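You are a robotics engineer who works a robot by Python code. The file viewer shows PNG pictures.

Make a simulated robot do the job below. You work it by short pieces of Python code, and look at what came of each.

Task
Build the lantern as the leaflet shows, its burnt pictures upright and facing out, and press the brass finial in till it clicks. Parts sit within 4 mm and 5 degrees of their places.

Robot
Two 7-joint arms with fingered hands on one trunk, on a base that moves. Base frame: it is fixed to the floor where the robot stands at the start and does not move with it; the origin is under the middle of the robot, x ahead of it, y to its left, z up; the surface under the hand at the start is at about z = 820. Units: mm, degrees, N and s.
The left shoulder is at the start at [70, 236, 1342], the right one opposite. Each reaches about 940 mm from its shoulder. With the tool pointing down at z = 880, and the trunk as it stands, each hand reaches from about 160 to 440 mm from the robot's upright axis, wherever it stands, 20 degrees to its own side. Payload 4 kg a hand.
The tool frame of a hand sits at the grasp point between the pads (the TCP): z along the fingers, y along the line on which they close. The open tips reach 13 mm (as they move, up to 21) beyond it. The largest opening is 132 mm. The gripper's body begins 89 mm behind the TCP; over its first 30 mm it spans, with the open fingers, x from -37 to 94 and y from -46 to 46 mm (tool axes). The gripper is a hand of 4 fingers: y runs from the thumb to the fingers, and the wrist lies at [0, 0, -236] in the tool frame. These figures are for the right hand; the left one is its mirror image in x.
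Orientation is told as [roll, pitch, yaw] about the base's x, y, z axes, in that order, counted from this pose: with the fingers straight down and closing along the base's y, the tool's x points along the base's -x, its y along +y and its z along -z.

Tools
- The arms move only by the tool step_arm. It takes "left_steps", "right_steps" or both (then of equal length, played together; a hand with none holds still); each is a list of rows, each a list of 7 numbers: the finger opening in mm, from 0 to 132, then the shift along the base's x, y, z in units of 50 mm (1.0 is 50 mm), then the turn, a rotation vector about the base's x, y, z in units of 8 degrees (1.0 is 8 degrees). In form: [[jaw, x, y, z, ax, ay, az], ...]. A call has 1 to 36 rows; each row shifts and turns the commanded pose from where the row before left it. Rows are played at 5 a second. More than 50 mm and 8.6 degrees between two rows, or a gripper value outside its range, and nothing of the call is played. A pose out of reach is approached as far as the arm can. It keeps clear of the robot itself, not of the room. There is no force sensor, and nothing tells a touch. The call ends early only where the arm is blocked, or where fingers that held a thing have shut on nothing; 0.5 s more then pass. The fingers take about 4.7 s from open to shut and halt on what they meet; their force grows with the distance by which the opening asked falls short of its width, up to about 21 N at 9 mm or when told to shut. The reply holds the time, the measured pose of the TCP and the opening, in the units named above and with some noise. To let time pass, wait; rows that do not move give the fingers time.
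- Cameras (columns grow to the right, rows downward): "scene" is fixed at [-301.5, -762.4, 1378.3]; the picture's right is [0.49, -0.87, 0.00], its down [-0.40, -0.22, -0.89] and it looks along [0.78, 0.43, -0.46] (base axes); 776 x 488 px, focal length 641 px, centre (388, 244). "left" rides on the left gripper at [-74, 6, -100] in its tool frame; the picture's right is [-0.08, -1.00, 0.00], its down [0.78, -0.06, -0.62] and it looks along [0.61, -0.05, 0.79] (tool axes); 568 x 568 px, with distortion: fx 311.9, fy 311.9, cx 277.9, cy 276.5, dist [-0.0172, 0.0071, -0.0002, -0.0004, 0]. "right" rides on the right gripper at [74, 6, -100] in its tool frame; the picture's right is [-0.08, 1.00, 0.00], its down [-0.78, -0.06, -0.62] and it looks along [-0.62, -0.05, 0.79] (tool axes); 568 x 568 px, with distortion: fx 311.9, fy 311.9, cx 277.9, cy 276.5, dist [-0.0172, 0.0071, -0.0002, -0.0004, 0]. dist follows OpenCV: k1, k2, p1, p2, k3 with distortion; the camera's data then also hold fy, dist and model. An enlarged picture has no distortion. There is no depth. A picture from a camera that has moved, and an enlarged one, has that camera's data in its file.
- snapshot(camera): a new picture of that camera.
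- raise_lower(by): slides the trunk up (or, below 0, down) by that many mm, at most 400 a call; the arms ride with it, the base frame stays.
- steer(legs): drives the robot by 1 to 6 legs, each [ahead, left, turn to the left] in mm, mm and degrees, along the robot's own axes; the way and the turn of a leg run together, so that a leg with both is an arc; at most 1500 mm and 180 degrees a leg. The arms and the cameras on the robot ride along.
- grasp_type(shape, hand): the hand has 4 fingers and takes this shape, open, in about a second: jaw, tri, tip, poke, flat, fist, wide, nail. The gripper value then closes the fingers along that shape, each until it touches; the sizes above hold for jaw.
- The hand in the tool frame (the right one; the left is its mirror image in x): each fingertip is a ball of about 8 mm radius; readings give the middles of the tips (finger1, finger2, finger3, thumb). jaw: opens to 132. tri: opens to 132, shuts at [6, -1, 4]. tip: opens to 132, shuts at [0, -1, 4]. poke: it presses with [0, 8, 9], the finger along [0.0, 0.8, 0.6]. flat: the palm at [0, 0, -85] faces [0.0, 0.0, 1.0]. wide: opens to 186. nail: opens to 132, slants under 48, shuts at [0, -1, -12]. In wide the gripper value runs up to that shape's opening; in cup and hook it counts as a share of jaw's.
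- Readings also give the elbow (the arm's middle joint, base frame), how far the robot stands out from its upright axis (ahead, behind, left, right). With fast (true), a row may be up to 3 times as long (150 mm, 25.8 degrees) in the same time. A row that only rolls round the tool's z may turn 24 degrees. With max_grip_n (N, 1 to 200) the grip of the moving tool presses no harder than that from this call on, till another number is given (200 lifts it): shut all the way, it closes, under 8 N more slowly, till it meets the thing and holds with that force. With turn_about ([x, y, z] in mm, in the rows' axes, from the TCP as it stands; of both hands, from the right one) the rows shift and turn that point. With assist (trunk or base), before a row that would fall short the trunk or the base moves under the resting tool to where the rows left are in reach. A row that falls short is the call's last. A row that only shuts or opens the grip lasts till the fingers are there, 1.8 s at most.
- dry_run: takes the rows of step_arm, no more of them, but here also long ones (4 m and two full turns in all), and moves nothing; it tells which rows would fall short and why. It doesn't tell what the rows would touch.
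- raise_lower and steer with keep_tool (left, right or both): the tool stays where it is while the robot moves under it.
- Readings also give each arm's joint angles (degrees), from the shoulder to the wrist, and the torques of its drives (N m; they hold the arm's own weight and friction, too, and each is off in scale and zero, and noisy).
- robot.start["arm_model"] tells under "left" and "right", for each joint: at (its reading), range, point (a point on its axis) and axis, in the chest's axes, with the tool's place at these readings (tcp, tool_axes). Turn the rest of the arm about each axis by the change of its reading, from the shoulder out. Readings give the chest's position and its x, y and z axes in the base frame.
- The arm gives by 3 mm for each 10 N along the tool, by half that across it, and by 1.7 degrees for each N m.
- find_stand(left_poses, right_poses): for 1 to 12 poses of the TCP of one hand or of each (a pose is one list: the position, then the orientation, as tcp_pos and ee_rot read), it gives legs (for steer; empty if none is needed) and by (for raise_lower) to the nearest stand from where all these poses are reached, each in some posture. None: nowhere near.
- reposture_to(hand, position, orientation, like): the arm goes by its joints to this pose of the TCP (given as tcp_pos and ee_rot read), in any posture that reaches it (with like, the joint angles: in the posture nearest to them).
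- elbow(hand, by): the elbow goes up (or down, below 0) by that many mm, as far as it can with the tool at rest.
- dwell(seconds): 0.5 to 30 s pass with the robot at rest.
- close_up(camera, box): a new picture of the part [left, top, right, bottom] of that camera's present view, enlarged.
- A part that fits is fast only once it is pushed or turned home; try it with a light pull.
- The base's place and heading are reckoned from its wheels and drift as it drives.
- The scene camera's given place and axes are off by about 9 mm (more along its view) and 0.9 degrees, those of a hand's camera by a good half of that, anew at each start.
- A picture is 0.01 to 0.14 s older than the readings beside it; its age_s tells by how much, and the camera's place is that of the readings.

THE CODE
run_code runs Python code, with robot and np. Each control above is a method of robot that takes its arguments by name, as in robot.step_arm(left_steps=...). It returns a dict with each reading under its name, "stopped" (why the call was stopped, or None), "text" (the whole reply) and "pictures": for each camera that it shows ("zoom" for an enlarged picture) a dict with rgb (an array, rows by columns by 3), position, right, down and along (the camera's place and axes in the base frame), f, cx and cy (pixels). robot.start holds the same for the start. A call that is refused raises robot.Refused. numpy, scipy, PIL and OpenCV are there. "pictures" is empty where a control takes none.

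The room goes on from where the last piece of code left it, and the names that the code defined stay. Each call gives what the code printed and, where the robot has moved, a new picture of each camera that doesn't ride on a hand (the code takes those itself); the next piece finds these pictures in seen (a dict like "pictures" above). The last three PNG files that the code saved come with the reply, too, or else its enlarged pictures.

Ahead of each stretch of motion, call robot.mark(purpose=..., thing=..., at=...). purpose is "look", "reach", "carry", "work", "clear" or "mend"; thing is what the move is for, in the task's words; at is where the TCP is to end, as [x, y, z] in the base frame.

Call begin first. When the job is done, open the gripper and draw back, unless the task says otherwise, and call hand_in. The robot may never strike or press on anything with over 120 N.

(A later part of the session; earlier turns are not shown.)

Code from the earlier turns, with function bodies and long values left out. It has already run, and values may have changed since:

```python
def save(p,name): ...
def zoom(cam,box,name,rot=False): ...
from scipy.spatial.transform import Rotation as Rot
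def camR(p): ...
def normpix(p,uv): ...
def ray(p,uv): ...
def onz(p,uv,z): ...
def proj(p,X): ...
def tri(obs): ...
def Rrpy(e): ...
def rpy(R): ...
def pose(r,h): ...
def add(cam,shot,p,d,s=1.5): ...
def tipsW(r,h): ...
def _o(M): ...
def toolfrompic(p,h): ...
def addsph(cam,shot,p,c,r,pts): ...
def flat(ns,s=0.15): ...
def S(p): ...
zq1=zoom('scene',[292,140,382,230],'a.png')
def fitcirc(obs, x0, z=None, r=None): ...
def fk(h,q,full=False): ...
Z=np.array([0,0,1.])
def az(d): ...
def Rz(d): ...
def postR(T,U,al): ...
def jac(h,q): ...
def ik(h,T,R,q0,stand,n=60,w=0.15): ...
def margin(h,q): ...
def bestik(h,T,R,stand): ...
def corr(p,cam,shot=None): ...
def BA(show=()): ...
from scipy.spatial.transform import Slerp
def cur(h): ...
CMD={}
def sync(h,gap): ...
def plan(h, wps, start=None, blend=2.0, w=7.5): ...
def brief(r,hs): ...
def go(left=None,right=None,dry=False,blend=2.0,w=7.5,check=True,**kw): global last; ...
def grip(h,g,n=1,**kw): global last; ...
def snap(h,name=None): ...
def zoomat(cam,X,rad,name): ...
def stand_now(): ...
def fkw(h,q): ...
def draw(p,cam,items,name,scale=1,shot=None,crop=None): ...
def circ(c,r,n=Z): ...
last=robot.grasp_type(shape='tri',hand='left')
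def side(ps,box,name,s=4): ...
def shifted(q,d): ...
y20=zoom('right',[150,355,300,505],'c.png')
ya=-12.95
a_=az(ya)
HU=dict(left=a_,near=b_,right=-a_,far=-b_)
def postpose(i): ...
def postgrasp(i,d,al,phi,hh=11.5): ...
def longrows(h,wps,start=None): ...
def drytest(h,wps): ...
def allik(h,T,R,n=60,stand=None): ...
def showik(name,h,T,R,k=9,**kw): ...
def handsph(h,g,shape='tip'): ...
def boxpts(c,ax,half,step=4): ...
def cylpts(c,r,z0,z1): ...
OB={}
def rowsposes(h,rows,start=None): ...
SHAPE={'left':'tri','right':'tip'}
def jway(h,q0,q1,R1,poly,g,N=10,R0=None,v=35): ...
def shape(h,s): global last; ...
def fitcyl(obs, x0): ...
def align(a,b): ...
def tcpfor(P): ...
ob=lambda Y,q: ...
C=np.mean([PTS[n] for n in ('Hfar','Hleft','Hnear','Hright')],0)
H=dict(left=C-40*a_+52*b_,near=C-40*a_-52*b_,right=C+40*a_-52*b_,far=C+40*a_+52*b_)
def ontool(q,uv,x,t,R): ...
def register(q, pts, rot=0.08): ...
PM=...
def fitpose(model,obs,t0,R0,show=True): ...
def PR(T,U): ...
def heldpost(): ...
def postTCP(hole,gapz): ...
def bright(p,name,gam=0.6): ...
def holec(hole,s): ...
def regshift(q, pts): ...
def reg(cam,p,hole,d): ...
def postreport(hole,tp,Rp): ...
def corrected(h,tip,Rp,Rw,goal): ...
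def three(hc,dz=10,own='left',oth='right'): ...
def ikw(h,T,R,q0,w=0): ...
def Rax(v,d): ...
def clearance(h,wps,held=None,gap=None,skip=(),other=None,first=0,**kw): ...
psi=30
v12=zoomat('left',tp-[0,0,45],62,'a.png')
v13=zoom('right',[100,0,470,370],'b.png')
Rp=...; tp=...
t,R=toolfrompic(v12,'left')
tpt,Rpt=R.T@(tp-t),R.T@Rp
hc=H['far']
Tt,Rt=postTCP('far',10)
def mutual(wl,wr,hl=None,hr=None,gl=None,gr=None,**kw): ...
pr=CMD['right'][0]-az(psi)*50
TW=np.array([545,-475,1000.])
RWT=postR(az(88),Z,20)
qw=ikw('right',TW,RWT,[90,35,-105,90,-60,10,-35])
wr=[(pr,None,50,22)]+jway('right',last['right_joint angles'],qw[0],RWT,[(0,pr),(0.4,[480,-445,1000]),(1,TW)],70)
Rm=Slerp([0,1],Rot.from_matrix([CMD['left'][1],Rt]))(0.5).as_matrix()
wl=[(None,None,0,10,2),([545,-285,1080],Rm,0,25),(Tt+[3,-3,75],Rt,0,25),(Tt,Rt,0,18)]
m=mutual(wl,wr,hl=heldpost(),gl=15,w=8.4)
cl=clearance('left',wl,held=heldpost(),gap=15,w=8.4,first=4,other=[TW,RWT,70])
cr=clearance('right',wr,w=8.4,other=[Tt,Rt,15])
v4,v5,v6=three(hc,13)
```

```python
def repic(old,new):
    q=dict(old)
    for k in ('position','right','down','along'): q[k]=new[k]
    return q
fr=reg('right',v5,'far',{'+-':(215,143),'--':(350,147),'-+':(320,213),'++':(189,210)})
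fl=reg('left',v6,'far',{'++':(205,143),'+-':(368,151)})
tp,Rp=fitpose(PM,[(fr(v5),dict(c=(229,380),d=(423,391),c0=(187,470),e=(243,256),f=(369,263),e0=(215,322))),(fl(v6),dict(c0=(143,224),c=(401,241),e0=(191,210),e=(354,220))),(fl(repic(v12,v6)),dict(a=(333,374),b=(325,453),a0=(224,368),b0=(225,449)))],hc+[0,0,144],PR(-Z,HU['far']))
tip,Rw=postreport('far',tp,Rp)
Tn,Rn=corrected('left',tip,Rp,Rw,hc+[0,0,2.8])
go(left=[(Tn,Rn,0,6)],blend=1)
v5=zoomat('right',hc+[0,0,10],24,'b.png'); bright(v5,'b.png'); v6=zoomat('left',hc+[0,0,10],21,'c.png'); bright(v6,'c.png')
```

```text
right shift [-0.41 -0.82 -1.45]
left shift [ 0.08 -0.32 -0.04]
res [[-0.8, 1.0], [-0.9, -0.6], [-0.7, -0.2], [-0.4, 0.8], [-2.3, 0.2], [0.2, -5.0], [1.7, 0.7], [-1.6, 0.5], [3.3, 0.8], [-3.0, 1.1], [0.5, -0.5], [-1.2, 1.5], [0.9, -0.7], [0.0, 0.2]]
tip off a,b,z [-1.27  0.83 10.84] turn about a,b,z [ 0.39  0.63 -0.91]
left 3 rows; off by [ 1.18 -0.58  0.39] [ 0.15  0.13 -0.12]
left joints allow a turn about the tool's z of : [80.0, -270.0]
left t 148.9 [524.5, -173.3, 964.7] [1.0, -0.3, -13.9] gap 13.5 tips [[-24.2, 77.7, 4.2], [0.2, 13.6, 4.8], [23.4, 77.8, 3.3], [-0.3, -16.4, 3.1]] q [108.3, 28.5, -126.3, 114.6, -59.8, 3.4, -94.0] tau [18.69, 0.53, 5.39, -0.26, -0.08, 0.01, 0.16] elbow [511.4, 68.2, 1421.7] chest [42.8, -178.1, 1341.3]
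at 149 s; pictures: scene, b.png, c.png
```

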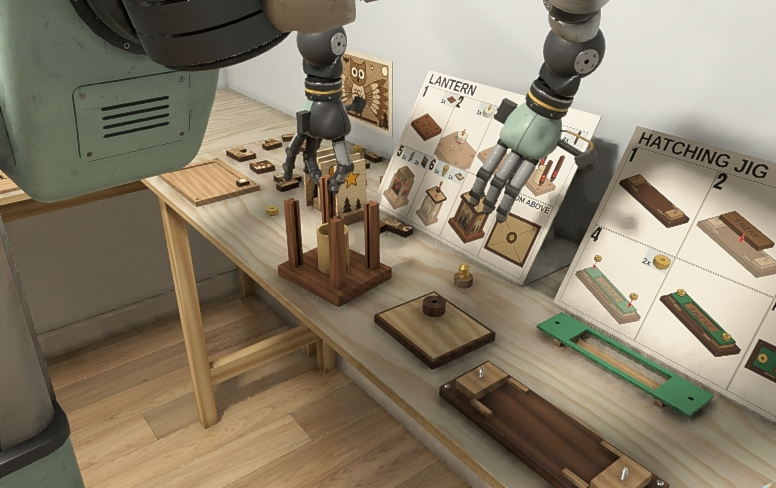

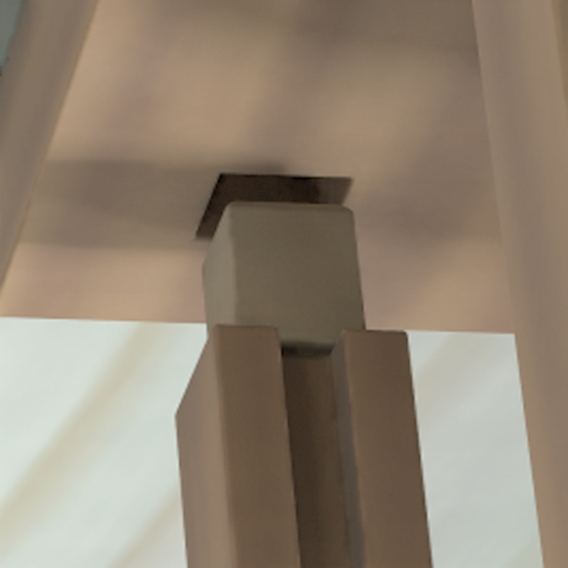

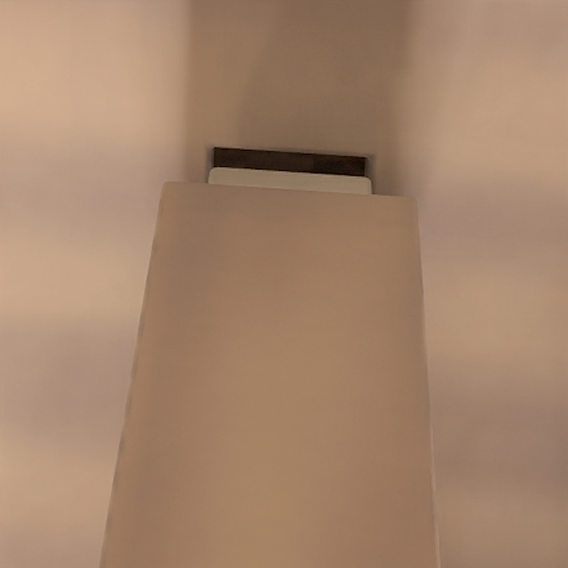

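```python
fr=reg('right',v5,'far',{'+-':(219,173),'--':(355,177),'++':(193,239)})
fl=reg('left',v6,'far',{'++':(208,146),'+-':(373,157)})
tp,Rp=fitpose(PM,[(fr(v5),dict(c=(214,324),d=(407,332),c0=(175,414),e=(227,200),f=(353,205),e0=(201,266))),(fl(v6),dict(c0=(164,181),c=(417,197),e0=(209,167),e=(371,177))),(fl(repic(v12,v6)),dict(a=(333,374),b=(325,453),a0=(224,368),b0=(225,449)))],hc+[0,0,137],Rw)
tip,Rw=postreport('far',tp,Rp)
dl=np.r_[(hc-tip)[:2],0]; assert np.linalg.norm(dl)<1.6
p0=CMD['left'][0]; dz=tip[2]-hc[2]+14.5+1.8
robot.mark(purpose='work',thing='post',at=(p0-[0,0,dz]).tolist())
La=snap('left')
go(left=[(p0+dl+[0,0,-1.2],None,0,1.8),(p0+dl+[0,0,-dz],None,0,4)],blend=1)
Lb=snap('left'); side([La,Lb],[170,0,400,400],'c.png',2)
v5=zoomat('right',hc+[0,0,10],24,'b.png'); bright(v5,'b.png')
v14=zoomat('right',[700,-75,900],85,'a.png')
```

```text
right shift [-0.33 -0.88 -1.55]
left shift [-0.31 -0.    0.09]
res [[-0.6, 0.3], [-0.5, -0.8], [0.8, 0.1], [1.0, 1.8], [-1.3, 1.5], [2.3, -3.4], [0.8, -0.2], [-1.1, 0.2], [4.8, -0.5], [-2.7, -0.4], [0.1, -0.3], [-1.5, 1.0], [1.2, -0.3], [0.4, -0.2]]
tip off a,b,z [-0.12 -0.13  2.38] turn about a,b,z [-0.    0.24  0.1 ]
left 7 rows; off by [ 0.54 -0.17  0.66] [ 0.15  0.13 -0.12]
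left joints allow a turn about the tool's z of : [80.0, -270.0]
left t 150.8 [524.0, -172.8, 946.3] [1.0, -0.3, -13.9] gap 13.1 tips [[-22.4, 77.5, 4.2], [0.2, 13.6, 4.8], [23.4, 77.8, 3.3], [0.0, -15.7, 2.9]] q [106.1, 28.0, -127.1, 113.4, -58.7, 1.6, -94.7] tau [16.99, 1.12, 4.05, -0.72, -0.04, 0.1, 0.06] elbow [514.4, 60.9, 1408.5] chest [42.5, -178.2, 1341.3]
at 151 s; pictures: scene, c.png, b.png, a.png
```

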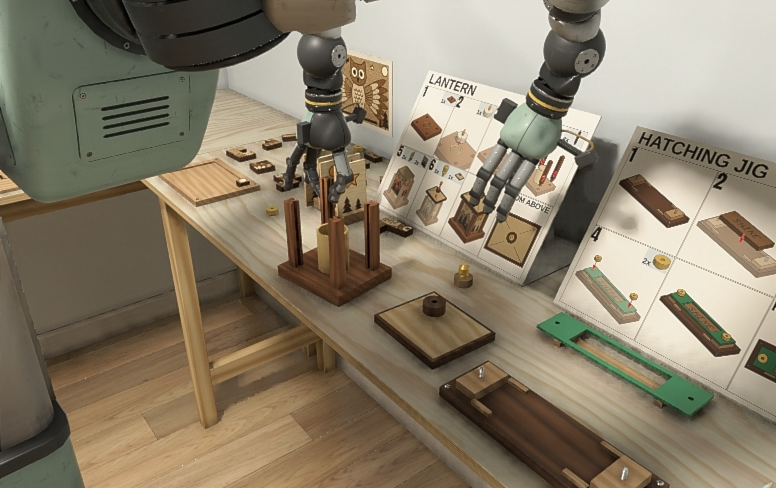

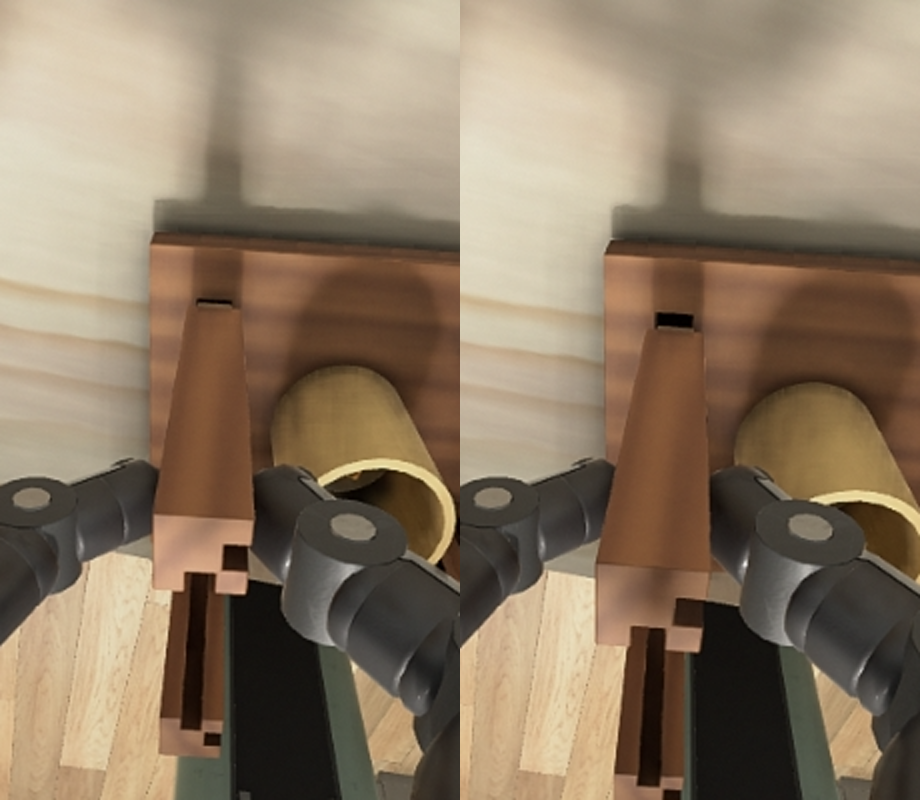

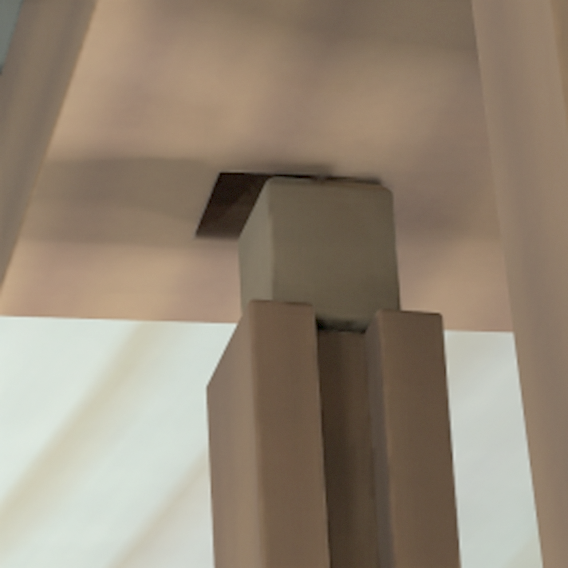

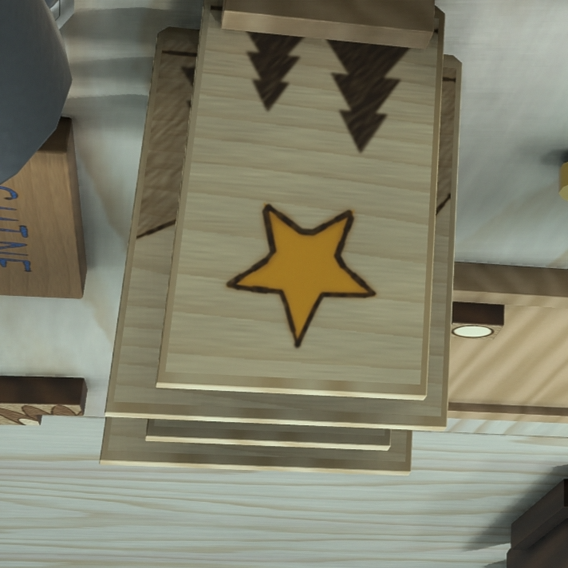

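```python
p0=CMD['left'][0]
robot.mark(purpose='mend',thing='post',at=(p0-[0,0,15]).tolist())
go(left=[(p0+[0,0,3],None,0,3)],blend=0.5)
v12=zoom('left',[170,130,390,350],'a.png')
v5=zoomat('right',hc+[0,0,10],24,'b.png'); bright(v5,'b.png'); v6=zoomat('left',hc+[0,0,10],21,'c.png'); bright(v6,'c.png')
```

```text
left 2 rows; off by [-0.26 -0.67  0.86] [ 0.17  0.23 -0.12]
left joints allow a turn about the tool's z of : [80.0, -270.0]
left t 151.7 [523.2, -173.3, 949.5] [1.0, -0.2, -13.9] gap 12.6 tips [[-23.0, 82.4, 2.6], [0.2, 13.6, 4.8], [23.2, 81.5, 2.2], [0.3, -15.9, 3.3]] q [106.4, 28.1, -126.9, 113.6, -58.9, 1.8, -94.6] tau [18.47, 0.49, 4.78, -0.15, -0.18, -0.03, 0.17] elbow [514.4, 68.9, 1412.5] chest [42.8, -178.1, 1341.3]
at 152 s; pictures: scene, a.png, b.png, c.png
```

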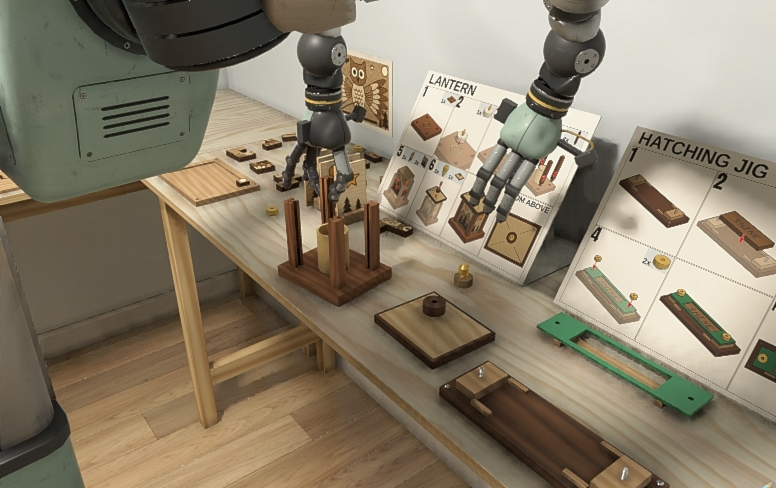

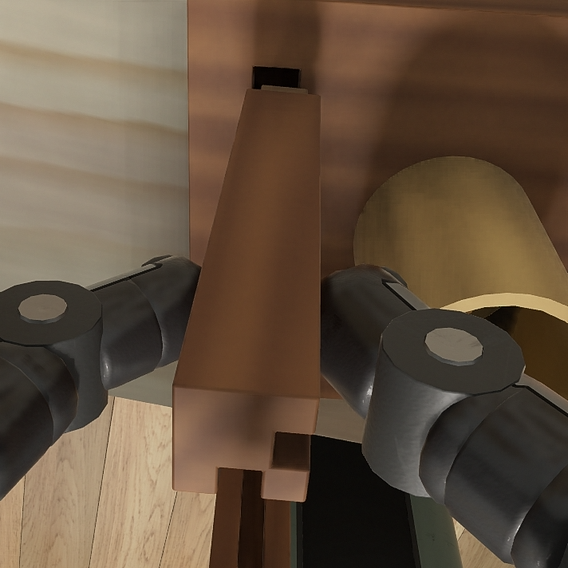

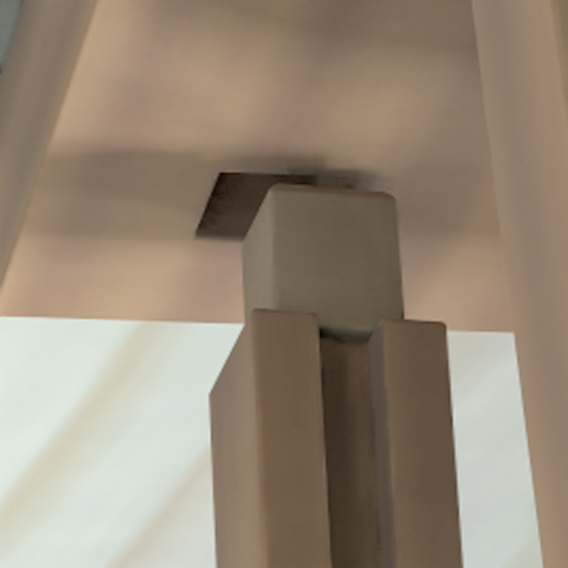

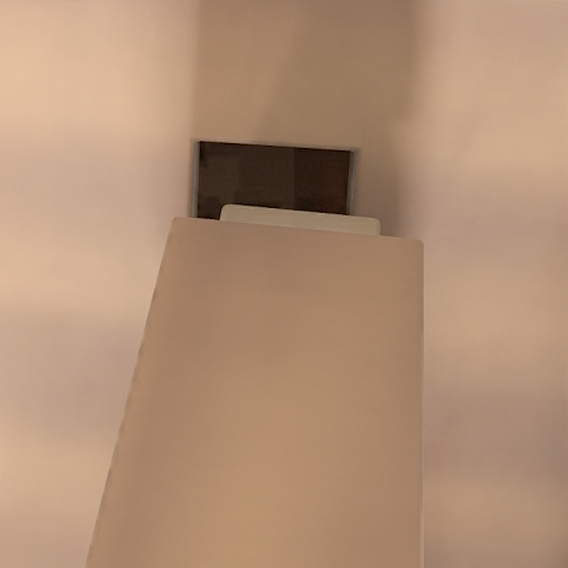

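```python
fr=reg('right',v5,'far',{'+-':(219,172),'++':(193,238)})
fl=reg('left',v6,'far',{'++':(193,139),'+-':(359,150)})
topc=dict(a0=(174,386),a=(319,398),b=(305,502),b0=(172,490))
tp,Rp=fitpose(PM,[(fr(v5),dict(c=(252,308),d=(446,322),c0=(208,398),e=(270,182),f=(396,193),e0=(242,248))),(fl(v6),dict(c0=(173,216),c=(424,239),e0=(221,204),e=(380,218))),(fl(v12),topc)],hc+[0,0,137],Rw)
tip,Rw=postreport('far',tp,Rp)
Tn,Rn=corrected('left',tip,Rp,Rw,hc+[0,0,1.6])
go(left=[(Tn,Rn,0,2,2)],blend=1)
v5=zoomat('right',hc+[0,0,6],16,'b.png'); bright(v5,'b.png'); v6=zoomat('left',hc+[0,0,0]+a_*4,13,'c.png'); bright(v6,'c.png')
```

```text
right shift [-0.4  -0.84 -1.5 ]
left shift [-0.88 -0.93  0.2 ]
res [[0.1, 0.9], [-1.2, 0.8], [1.0, -4.4], [0.7, 2.5], [-1.8, 0.8], [0.4, -5.7], [1.1, 0.2], [-2.1, 0.4], [5.0, -0.4], [-2.2, -0.2], [-0.4, -0.6], [0.1, 0.3], [-0.2, -0.1], [1.5, 0.5]]
tip off a,b,z [-3.68 -2.15  1.69] turn about a,b,z [-1.84  1.95 -1.04]
left 3 rows; off by [ 0.66 -0.33  0.63] [ 0.06 -0.01  0.09]
left joints allow a turn about the tool's z of : [80.0, -270.0]
left t 152.6 [523.8, -174.2, 949.3] [2.8, -2.4, -12.7] gap 12.6 tips [[-22.4, 84.2, 1.4], [-0.6, 15.0, 5.7], [22.8, 84.8, 0.2], [0.3, -15.9, 3.3]] q [105.5, 27.0, -125.5, 114.5, -61.4, -1.3, -91.2] tau [17.72, 0.11, 4.8, -0.29, -0.23, -0.15, 0.13] elbow [517.0, 57.7, 1408.1] chest [42.9, -178.0, 1341.6]
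at 153 s; pictures: scene, b.png, c.png
```

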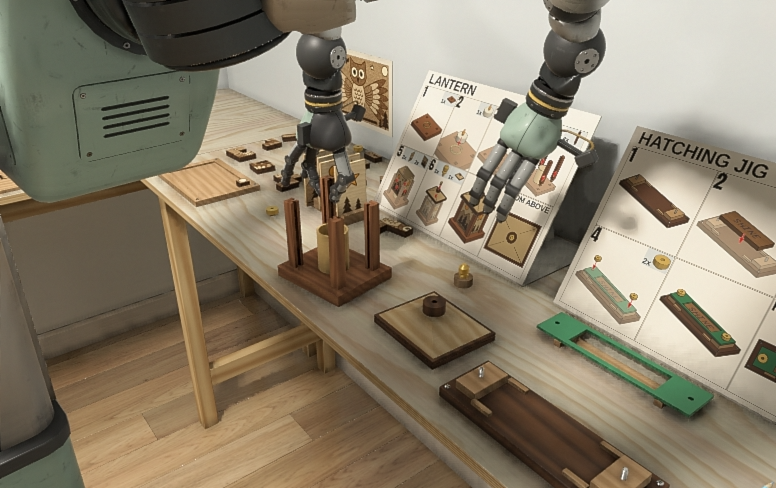

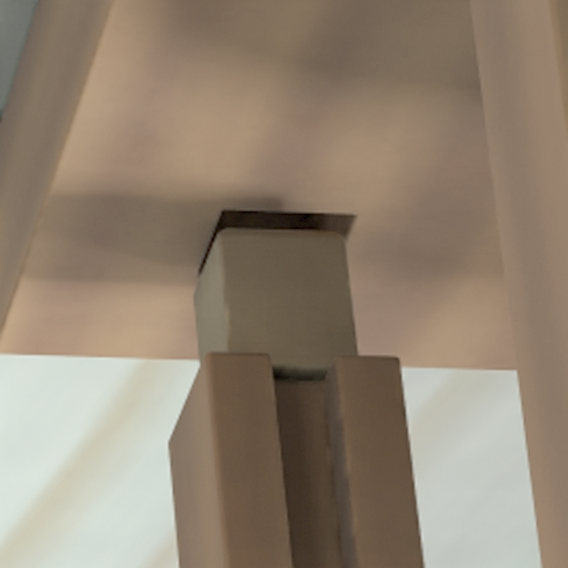

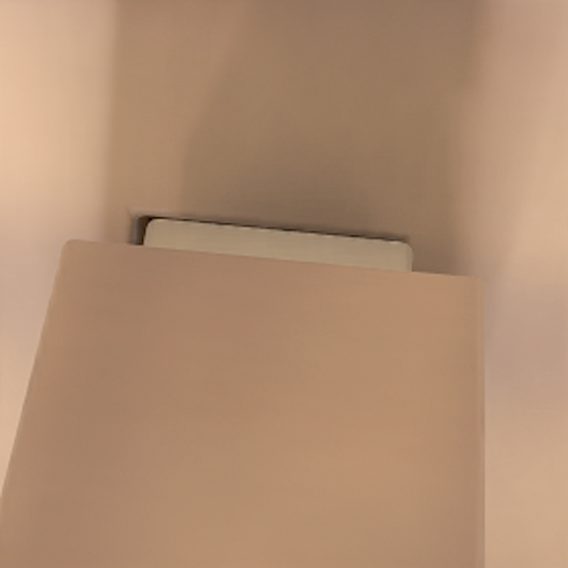

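```python
fr=reg('right',v5,'far',{'+-':(222,209),'--':(357,214)})
fl=reg('left',v6,'far',{'++':(131,213),'+-':(411,236)})
tp,Rp=fitpose(PM,[(fr(v5),dict(c=(207,351),d=(400,357),c0=(168,444),e=(221,226),f=(346,232))),(fl(v6),dict(c0=(64,238),c=(485,276),e0=(146,218),e=(413,241))),(fl(repic(v12,v6)),topc)],hc+[0,0,137],Rw)
tip,Rw=postreport('far',tp,Rp)
dl=np.r_[(hc-tip)[:2],0]; assert np.linalg.norm(dl)<1.6
p0=CMD['left'][0]
go(left=[(p0+dl,None,0,1,1),(p0+dl+[0,0,-4],None,0,2)],blend=0.5)
v5=zoomat('right',hc+[0,0,6],16,'b.png'); bright(v5,'b.png'); v6=zoomat('left',hc+[0,0,0]+a_*4,13,'c.png'); bright(v6,'c.png')
```

```text
right shift [-0.42 -0.83 -1.44]
left shift [-0.47 -0.74  0.07]
res [[-0.4, 1.2], [-0.5, -0.6], [1.8, -2.4], [-1.6, 3.0], [-3.0, 0.0], [2.7, 0.6], [-2.5, 1.8], [8.4, -0.9], [-3.8, 0.1], [-0.4, -1.0], [-0.1, 0.3], [-0.3, -0.4], [1.6, -0.2]]
tip off a,b,z [ 0.95 -0.56  1.56] turn about a,b,z [-0.26 -0.57  0.29]
left 4 rows; off by [ 0.26 -0.29 -0.77] [-0.04  0.01  0.08]
left joints allow a turn about the tool's z of : [80.0, -270.0]
left t 153.7 [522.6, -173.4, 943.9] [2.7, -2.4, -12.7] gap 12.6 tips [[-22.4, 84.2, 1.4], [-0.6, 15.0, 5.7], [22.8, 84.8, 0.2], [0.3, -15.9, 3.3]] q [104.9, 27.0, -125.7, 114.5, -61.1, -1.9, -91.2] tau [18.42, 0.08, 5.02, 0.28, -0.03, -0.14, 0.06] elbow [518.0, 58.4, 1403.6] chest [42.8, -178.2, 1341.6]
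at 154 s; pictures: scene, b.png, c.png
```

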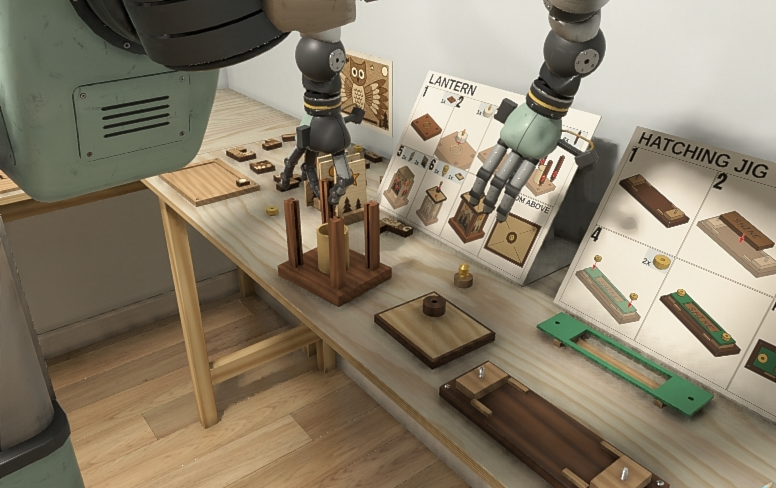

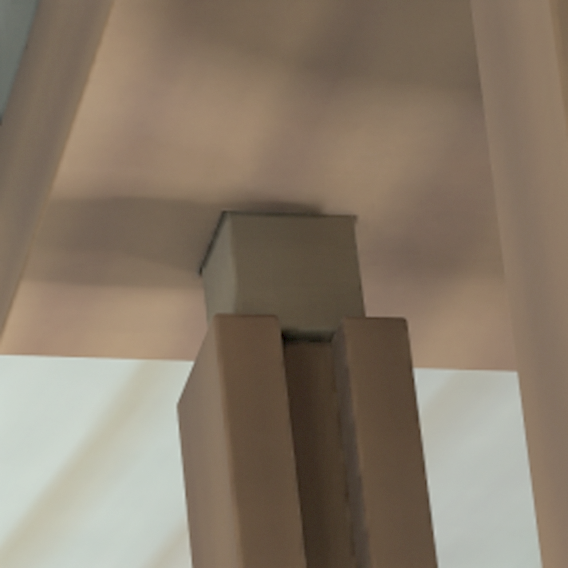

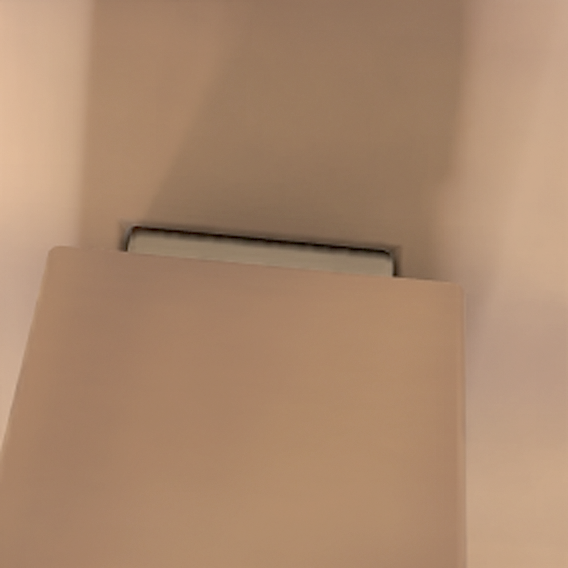

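```python
p0=CMD['left'][0]
robot.mark(purpose='work',thing='post',at=(p0-[0,0,14]).tolist())
go(left=[(p0+[0.1,0,-14],None,0,4)],blend=1)
v5=zoomat('right',hc+[0,0,6],16,'b.png'); bright(v5,'b.png')
v15=zoom('scene',[296,140,372,188],'a.png')
Y20=corr(y20,'right','R5')
PAN={}
for n,(s1,s2,r1,r2) in dict(A=((383,145),(540,105),(368,414),(131,408)),B=((298,125),(513,73),(403,457),(103,448)),C=((286,99),(445,62),(363,487),(148,483)),D=((212,81),(421,31),(394,521),(122,515))).items():
    a,e=tri([(S(zq1),s1),(Y20,r1)]); b,e2=tri([(S(zq1),s2),(Y20,r2)]); PAN[n]=(a,b); print(n,a,e,b,e2,np.linalg.norm(b-a),np.degrees(np.arctan2(*(b-a)[1::-1])))
for n,s1 in dict(A=(400,440),B=(321,417),C=(299,380),D=(225,360)).items():
    X=onz(S(zq1),s1,825); print(n,X,'lean',np.degrees((PAN[n][0]-X)@az(-113)/117),(PAN[n][0]-X)@az(-23))
print('A bottom',tri([(S(zq1),(400,440)),(Y20,(389,77))]),'B bottom',tri([(S(zq1),(321,417)),(Y20,(415,128))]))
```

```text
left 5 rows; off by [ 0.16 -0.59  0.53] [-0.04  0.01  0.08]
left joints allow a turn about the tool's z of : [80.0, -270.0]
left t 154.9 [522.6, -173.7, 931.2] [2.7, -2.4, -12.7] gap 12.6 tips [[-22.4, 84.2, 1.4], [-0.6, 15.0, 5.7], [22.8, 84.8, 0.2], [0.3, -15.9, 3.3]] q [103.4, 26.5, -126.3, 113.3, -60.3, -3.0, -91.8] tau [17.29, 0.06, 4.44, -0.68, 0.05, -0.08, 0.05] elbow [518.7, 49.9, 1399.7] chest [42.7, -178.2, 1341.6]
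A [ 645.56 -109.58  943.42] [0.1, 0.1] [ 711.8  -134.02  942.15] [0.5, 0.5] 70.61069286418889 -20.25419342655046
B [648.82 -71.05 942.5 ] [0.5, 0.5] [ 736.41 -107.41  941.83] [0.2, 0.2] 94.83444131705717 -22.54429465056211
C [670.62 -50.58 942.18] [0.1, 0.1] [736.22 -77.48 941.77] [0.8, 0.8] 70.89818573381574 -22.296981131513196
D [672.66 -15.95 942.21] [0.3, 0.3] [760.88 -50.79 941.56] [0.2, 0.2] 94.85708826316238 -21.551062243057586
A [ 652.42 -106.94  825.  ] lean 2.5045389481269407 -5.281512168759392
B [654.79 -70.06 825.  ] lean 1.5880201272132093 -5.102659391343882
C [678.33 -43.78 825.  ] lean 4.541924343790328 -4.439960100186185
D [679.78  -7.98 825.  ] lean 4.95389103873922 -3.4442540165137574
A bottom (array([ 645.74, -111.52,  828.78]), [0.1, 0.1]) B bottom (array([648.88, -74.46, 828.04]), [0.4, 0.4])
at 155 s; pictures: scene, b.png, a.png
```

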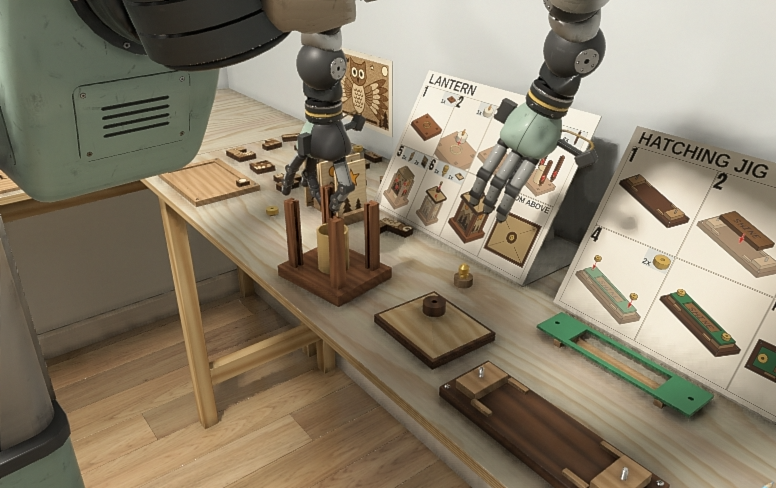

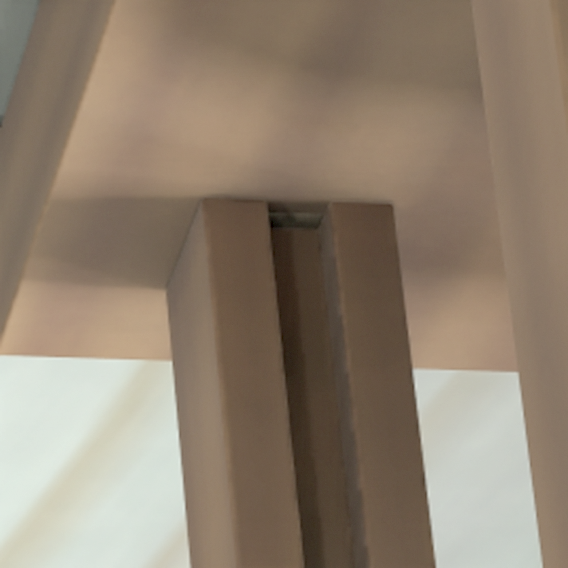

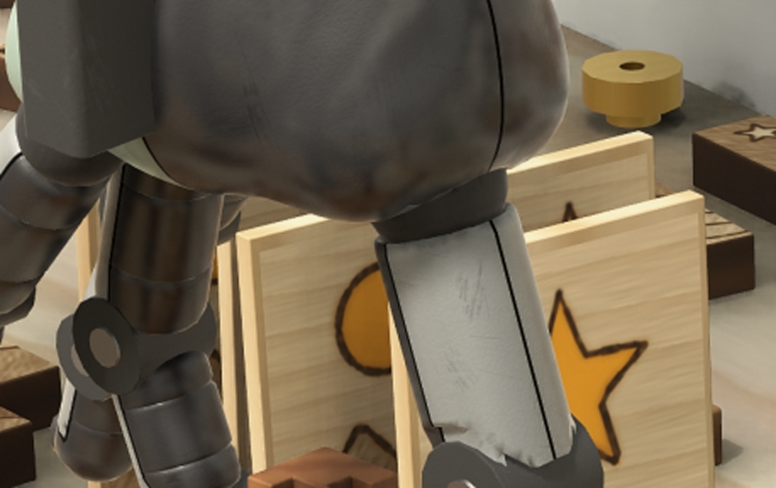

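```python
OB['postF']=boxpts(H['far']+[0,0,60],Rz(ya),np.array([9,9,60.]),3)
sync('left',0); p0=CMD['left'][0]
robot.mark(purpose='clear',thing='post',at=(p0+[0,0,70]).tolist())
grip('left',30)
go(left=[(p0+[0,0,48],None,34,25),(p0+[15,12,75],Rrpy([0,0,-15]),50,30)])
def pangrasp(n,flip,d=9,lean=0,roll=4):
    a,b=PAN[n]; e=(b-a)*[1,1,0]; e/=np.linalg.norm(e); v=np.cross(Z,e); m=(a+b)/2+v*2.5; m[2]=942-d
    y=-v if flip else v; R=np.c_[np.cross(y,-Z),y,-Z]
    R=Rax(e,lean)@Rax(np.cross(y,Z),roll)@R
    return m-R@np.array([0,-0.3,4.4]),R
gD,RD=pangrasp('D',False,lean=1); print(gD,rpy(RD))
robot.mark(purpose='reach',thing='panel',at=gD.tolist())
shape('left','jaw')
go(left=[(gD+[-20,-15,62],RD,14,14),(gD+[0,0,32],RD,14,8)])
L20=snap('left','l.png')
v16=zoom('left',[130,0,470,340],'a.png')
v17=zoom('scene',[296,125,372,188],'b.png')
```

```text
left joints allow a turn about the tool's z of : [80.0, -270.0]
left t 156.5 [522.4, -174.5, 931.0] [2.7, -2.4, -12.7] gap 29.9 tips [[-22.8, 99.7, -10.2], [0.4, 23.2, 4.8], [23.9, 100.8, -10.2], [-0.1, -23.8, 3.1]] q [103.2, 26.5, -126.3, 113.2, -60.2, -3.1, -91.9] tau [18.35, 0.29, 4.75, -0.54, -0.1, 0.0, 0.03] elbow [519.6, 53.5, 1397.6] chest [42.7, -178.2, 1341.6]
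left 6 rows; off by [-0.24  0.74  0.4 ] [0.12 0.07 0.1 ]
left joints allow a turn about the tool's z of : [80.0, -270.0]
left t 158.2 [537.6, -161.0, 1007.4] [0.1, 0.1, -14.9] gap 49.2 tips [[-23.1, 102.9, -12.4], [0.4, 33.7, 3.9], [23.1, 95.1, -5.3], [-0.8, -33.8, 3.3]] q [111.8, 33.3, -122.7, 115.5, -64.3, 7.8, -98.2] tau [18.43, -0.53, 5.38, -1.3, -0.12, -0.13, 0.14] elbow [504.7, 96.8, 1439.0] chest [42.8, -178.0, 1341.6]
[717.66 -31.12 937.41] [  5.     0.   -21.55]
left 21 rows; off by [-0.36 -0.48 -1.01] [-0.07 -0.19  0.05]
left joints allow a turn about the tool's z of : [30.0, -320.0]
left t 164.2 [717.3, -31.6, 968.4] [5.0, -0.2, -21.5] gap 14.9 tips [[-23.4, 15.4, 4.6], [-0.1, 15.4, 5.6], [22.2, 14.5, 5.1], [0.2, -17.5, 3.2]] q [105.0, 37.7, -128.9, 80.6, -65.4, 12.1, -141.4] tau [20.53, -0.92, 4.99, -1.84, -0.19, -0.12, 0.15] elbow [508.8, 123.6, 1397.4] chest [43.0, -177.7, 1341.7]
at 164 s; pictures: scene, l.png, a.png, b.png
```

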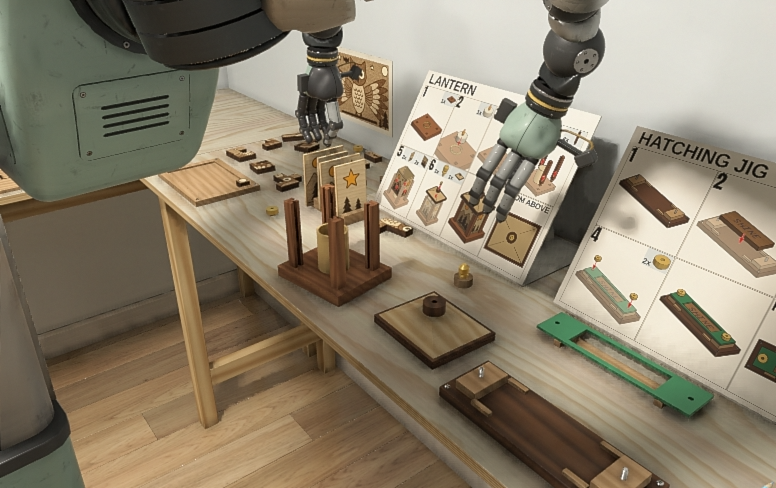

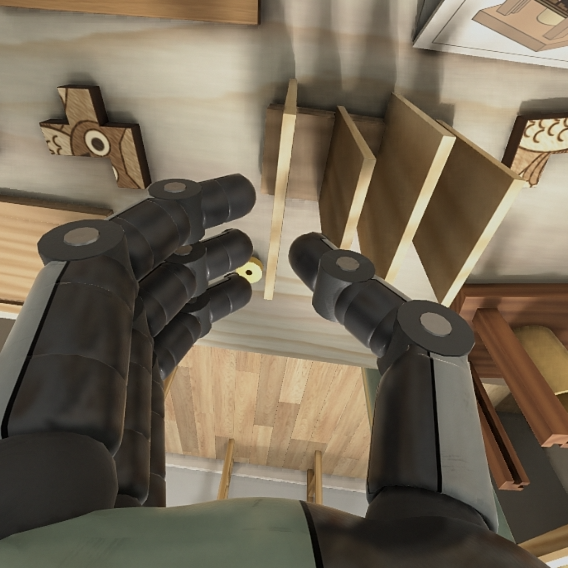

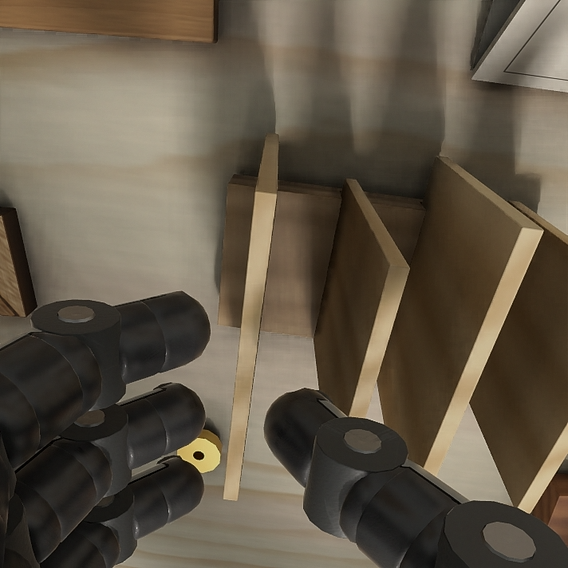

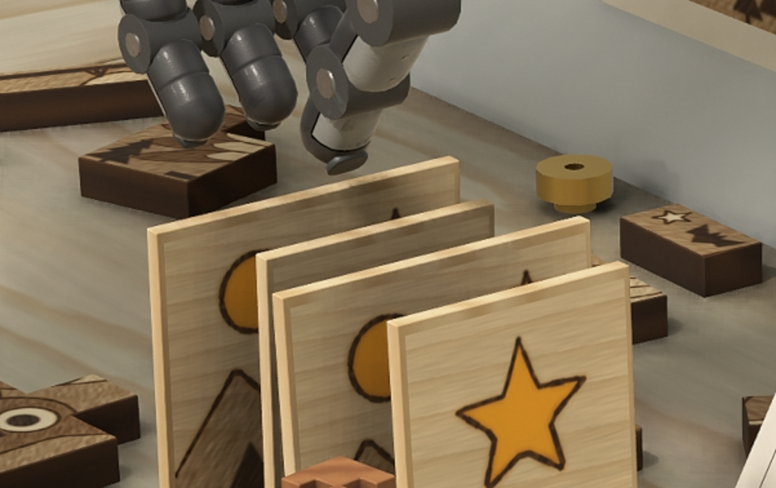

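```python
def panmodel(W,t=4.8,Hh=114):
    return {z+x+y:({'n':-1,'f':1}[x]*W/2,{'p':-1,'k':1}[y]*t/2,{'b':0,'t':Hh}[z]) for z in 'tb' for x in 'nf' for y in 'pk'}
PW=panmodel(94.7); PN=panmodel(70.7)
q=corr(v16,'left'); print('thickness',np.linalg.norm(onz(q,(255,191),942)-onz(q,(277,193),942)),np.linalg.norm(onz(q,(223,499),942)-onz(q,(238,500),942)),'width',np.linalg.norm(onz(q,(255,191),942)-onz(q,(223,499),942)))
PP={}
for n,M,l,s in (('D',PW,dict(tfk=(255,191),tfp=(277,193),tnk=(223,499),tnp=(238,500),bfp=(279,135),bfk=(267,134)),dict(tnk=(147,228),tnp=(157,232),tfp=(459,159),tfk=(448,155))),
  ('C',PN,dict(tfk=(389,265),tfp=(410,268),bfk=(345,178),bfp=(357,180)),dict(tnk=(256,254),tnp=(265,258),tfp=(494,205))),
  ('B',PW,dict(tfk=(521,227),tfp=(544,230),bfk=(437,155),bfp=(448,157)),dict(tnk=(272,293),tnp=(282,298),tfp=(589,220)))):
    m=(PAN[n][0]+PAN[n][1])/2-[0,0,114]
    PP[n]=fitpose(M,[(q,l),(S(v17),s)],m,Rz(-22)); tt=PP[n][0]+PP[n][1][:,2]*114
    print(n,PP[n][0],tt,tt@az(68),Rot.from_matrix(PP[n][1]).as_euler('xyz',degrees=True))
print(toolfrompic(v16,'left')[0],CMD['left'][0])
```

```text
thickness 5.011269423681315 5.139747932217808 width 95.17860382306263
res [[1.0, -1.2], [0.0, -0.6], [1.9, -0.8], [1.0, -0.2], [0.0, -0.1], [0.1, -0.5], [-1.4, -1.4], [-1.7, 0.1], [-1.5, 0.6], [-0.5, -0.5]]
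D [718.53 -26.85 828.08] [717.57 -30.34 942.02] 240.67929306295153 [  1.8    0.24 -22.76]
res [[1.5, -0.7], [0.2, -1.4], [0.2, 0.8], [-0.3, 0.2], [-1.0, -0.0], [0.2, 1.5], [-2.0, -2.1]]
C [704.88 -58.51 827.84] [703.99 -61.86 941.79] 206.3634751203667 [  1.73   0.23 -22.43]
res [[1.3, -0.5], [-0.3, -0.7], [-0.6, 0.7], [0.4, 0.2], [-0.4, 0.6], [0.0, 0.2], [-1.0, -0.8]]
B [691.85 -90.11 827.99] [693.45 -86.63 941.93] 179.44577327184214 [ -1.92   0.08 -22.43]
[717.64 -29.96 970.32] [717.66 -31.12 969.41]
at 164 s; pictures: none, as the robot has not moved
```

```python
PW=panmodel(94.9,4.9); PN=panmodel(70.9,4.9)
def pangrasp2(n,flip,d=10,shift=2.5,roll=4):
    t,R=PP[n]; e=R[:,0]*[1,1,0]; e/=np.linalg.norm(e); v=np.cross(Z,e); y=-v if flip else v
    m=t+R[:,2]*(114-d)+y*shift; up=(m-t)-((m-t)@e)*e; up/=np.linalg.norm(up)
    Rg=align(Z,up)@Rax(np.cross(y,Z),roll)@np.c_[np.cross(y,-Z),y,-Z]
    return m-Rg@np.array([0,-0.3,4.4]),Rg
gD,RD=pangrasp2('D',False); print(gD,rpy(RD)); sync('left',14)
go(left=[(gD+[0,0,20],RD,14,10),(gD,RD,14,8)],blend=1.2)
La=snap('left')
grip('left',0,max_grip_n=8)
Lb=snap('left'); side([La,Lb],[150,40,450,380],'a.png',2)
v17=zoom('scene',[296,125,372,188],'b.png')
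```

```text
[718.61 -27.76 936.43] [  4.43   0.   -22.76]
left 6 rows; off by [-0.01 -0.54 -0.73] [0.28 0.21 0.26]
left joints allow a turn about the tool's z of : [30.0, -320.0]
left t 165.7 [718.6, -28.3, 935.7] [4.6, 0.3, -22.5] gap 14.9 tips [[-23.4, 15.4, 4.6], [-0.1, 15.4, 5.6], [22.2, 14.5, 5.1], [0.2, -17.5, 3.2]] q [99.6, 37.8, -126.2, 77.3, -64.6, 10.0, -144.5] tau [21.1, -0.05, 4.76, -2.22, -0.06, -0.22, 0.13] elbow [510.3, 117.8, 1371.6] chest [44.8, -177.9, 1340.8]
left joints allow a turn about the tool's z of : [30.0, -320.0]
left t 167.4 [718.6, -28.2, 935.9] [4.6, 0.3, -22.5] gap 1.7 tips [[-22.9, 8.6, 3.9], [0.6, 8.4, 6.2], [22.6, 9.1, 5.1], [0.5, -9.7, 3.1]] q [99.6, 37.8, -126.2, 77.4, -64.6, 10.0, -144.5] tau [21.58, -0.59, 5.19, -2.23, -0.11, 0.0, 0.06] elbow [510.3, 117.8, 1371.6] chest [44.7, -177.8, 1340.8]
at 167 s; pictures: scene, a.png, b.png
```

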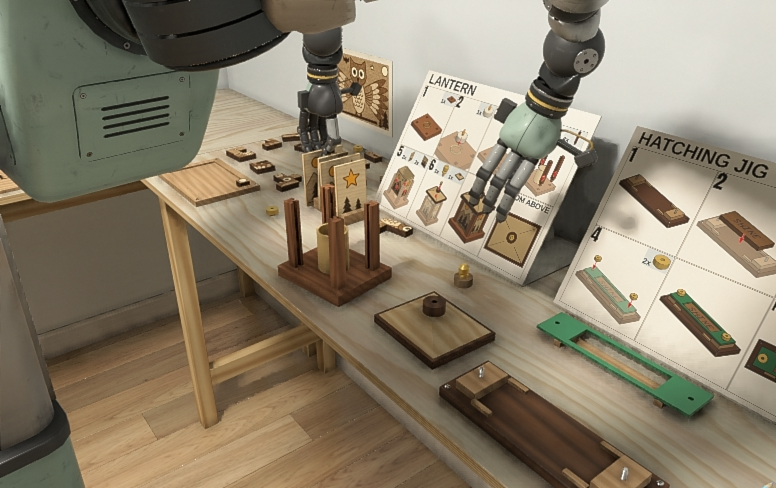

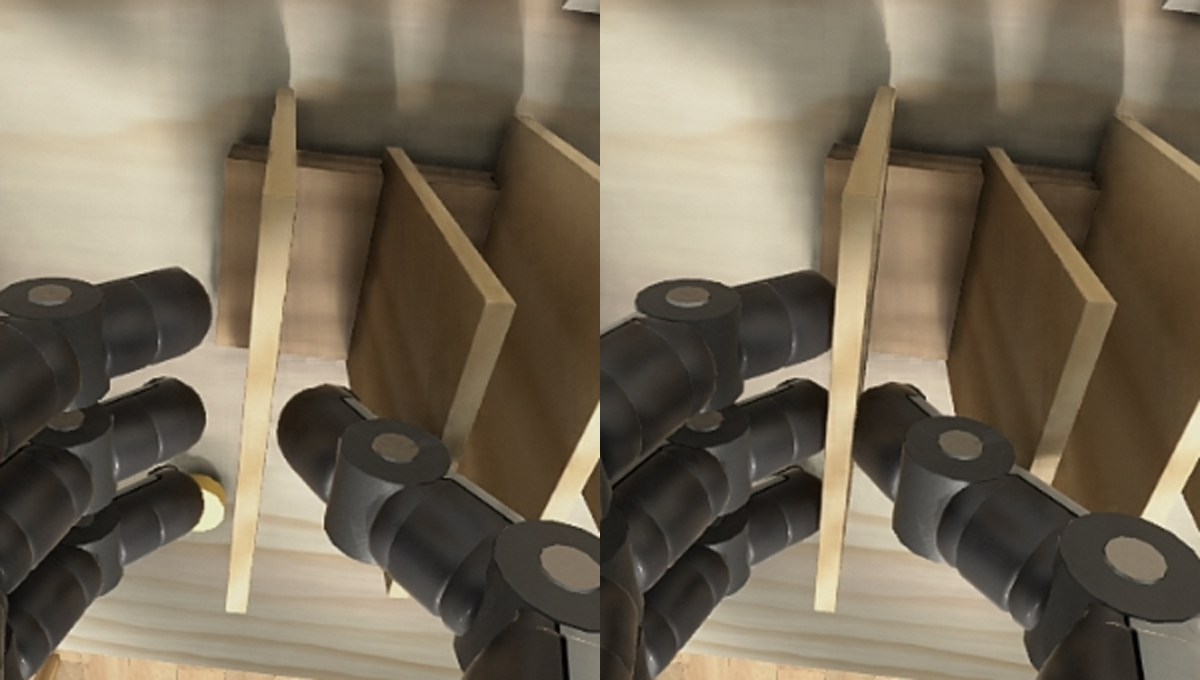

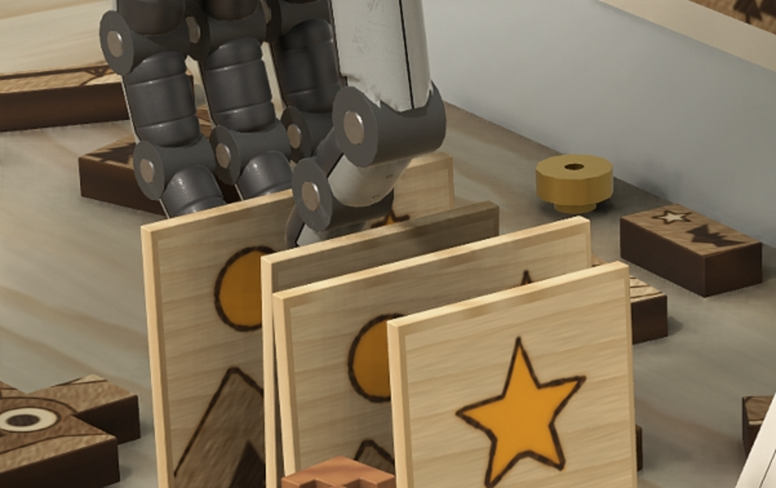

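```python
robot.mark(purpose='carry',thing='panel',at=(C+40*a_+[0,0,108]).tolist())
p0=CMD['left'][0]
go(left=[(p0+[0,0,38],None,0,9)],blend=1.2)
Lc=snap('left'); side([Lb,Lc],[150,40,450,380],'c.png',2)
v16=zoom('left',[130,60,430,360],'a.png')
v17=zoom('scene',[270,122,400,204],'b.png')
```

```text
left 6 rows; off by [ 0.39  0.16 -0.93] [0.24 0.12 0.26]
left joints allow a turn about the tool's z of : [30.0, -320.0]
left t 169.1 [719.0, -27.6, 973.5] [4.6, 0.2, -22.5] gap 1.0 tips [[-23.3, 8.1, 4.9], [0.6, 8.4, 6.2], [22.6, 9.1, 5.1], [0.5, -9.7, 3.1]] q [103.8, 38.9, -125.4, 79.5, -68.4, 11.4, -144.6] tau [21.05, -0.61, 5.39, -2.38, -0.19, -0.04, 0.06] elbow [507.0, 125.5, 1391.5] chest [44.8, -177.8, 1340.8]
at 169 s; pictures: scene, c.png, a.png, b.png
```

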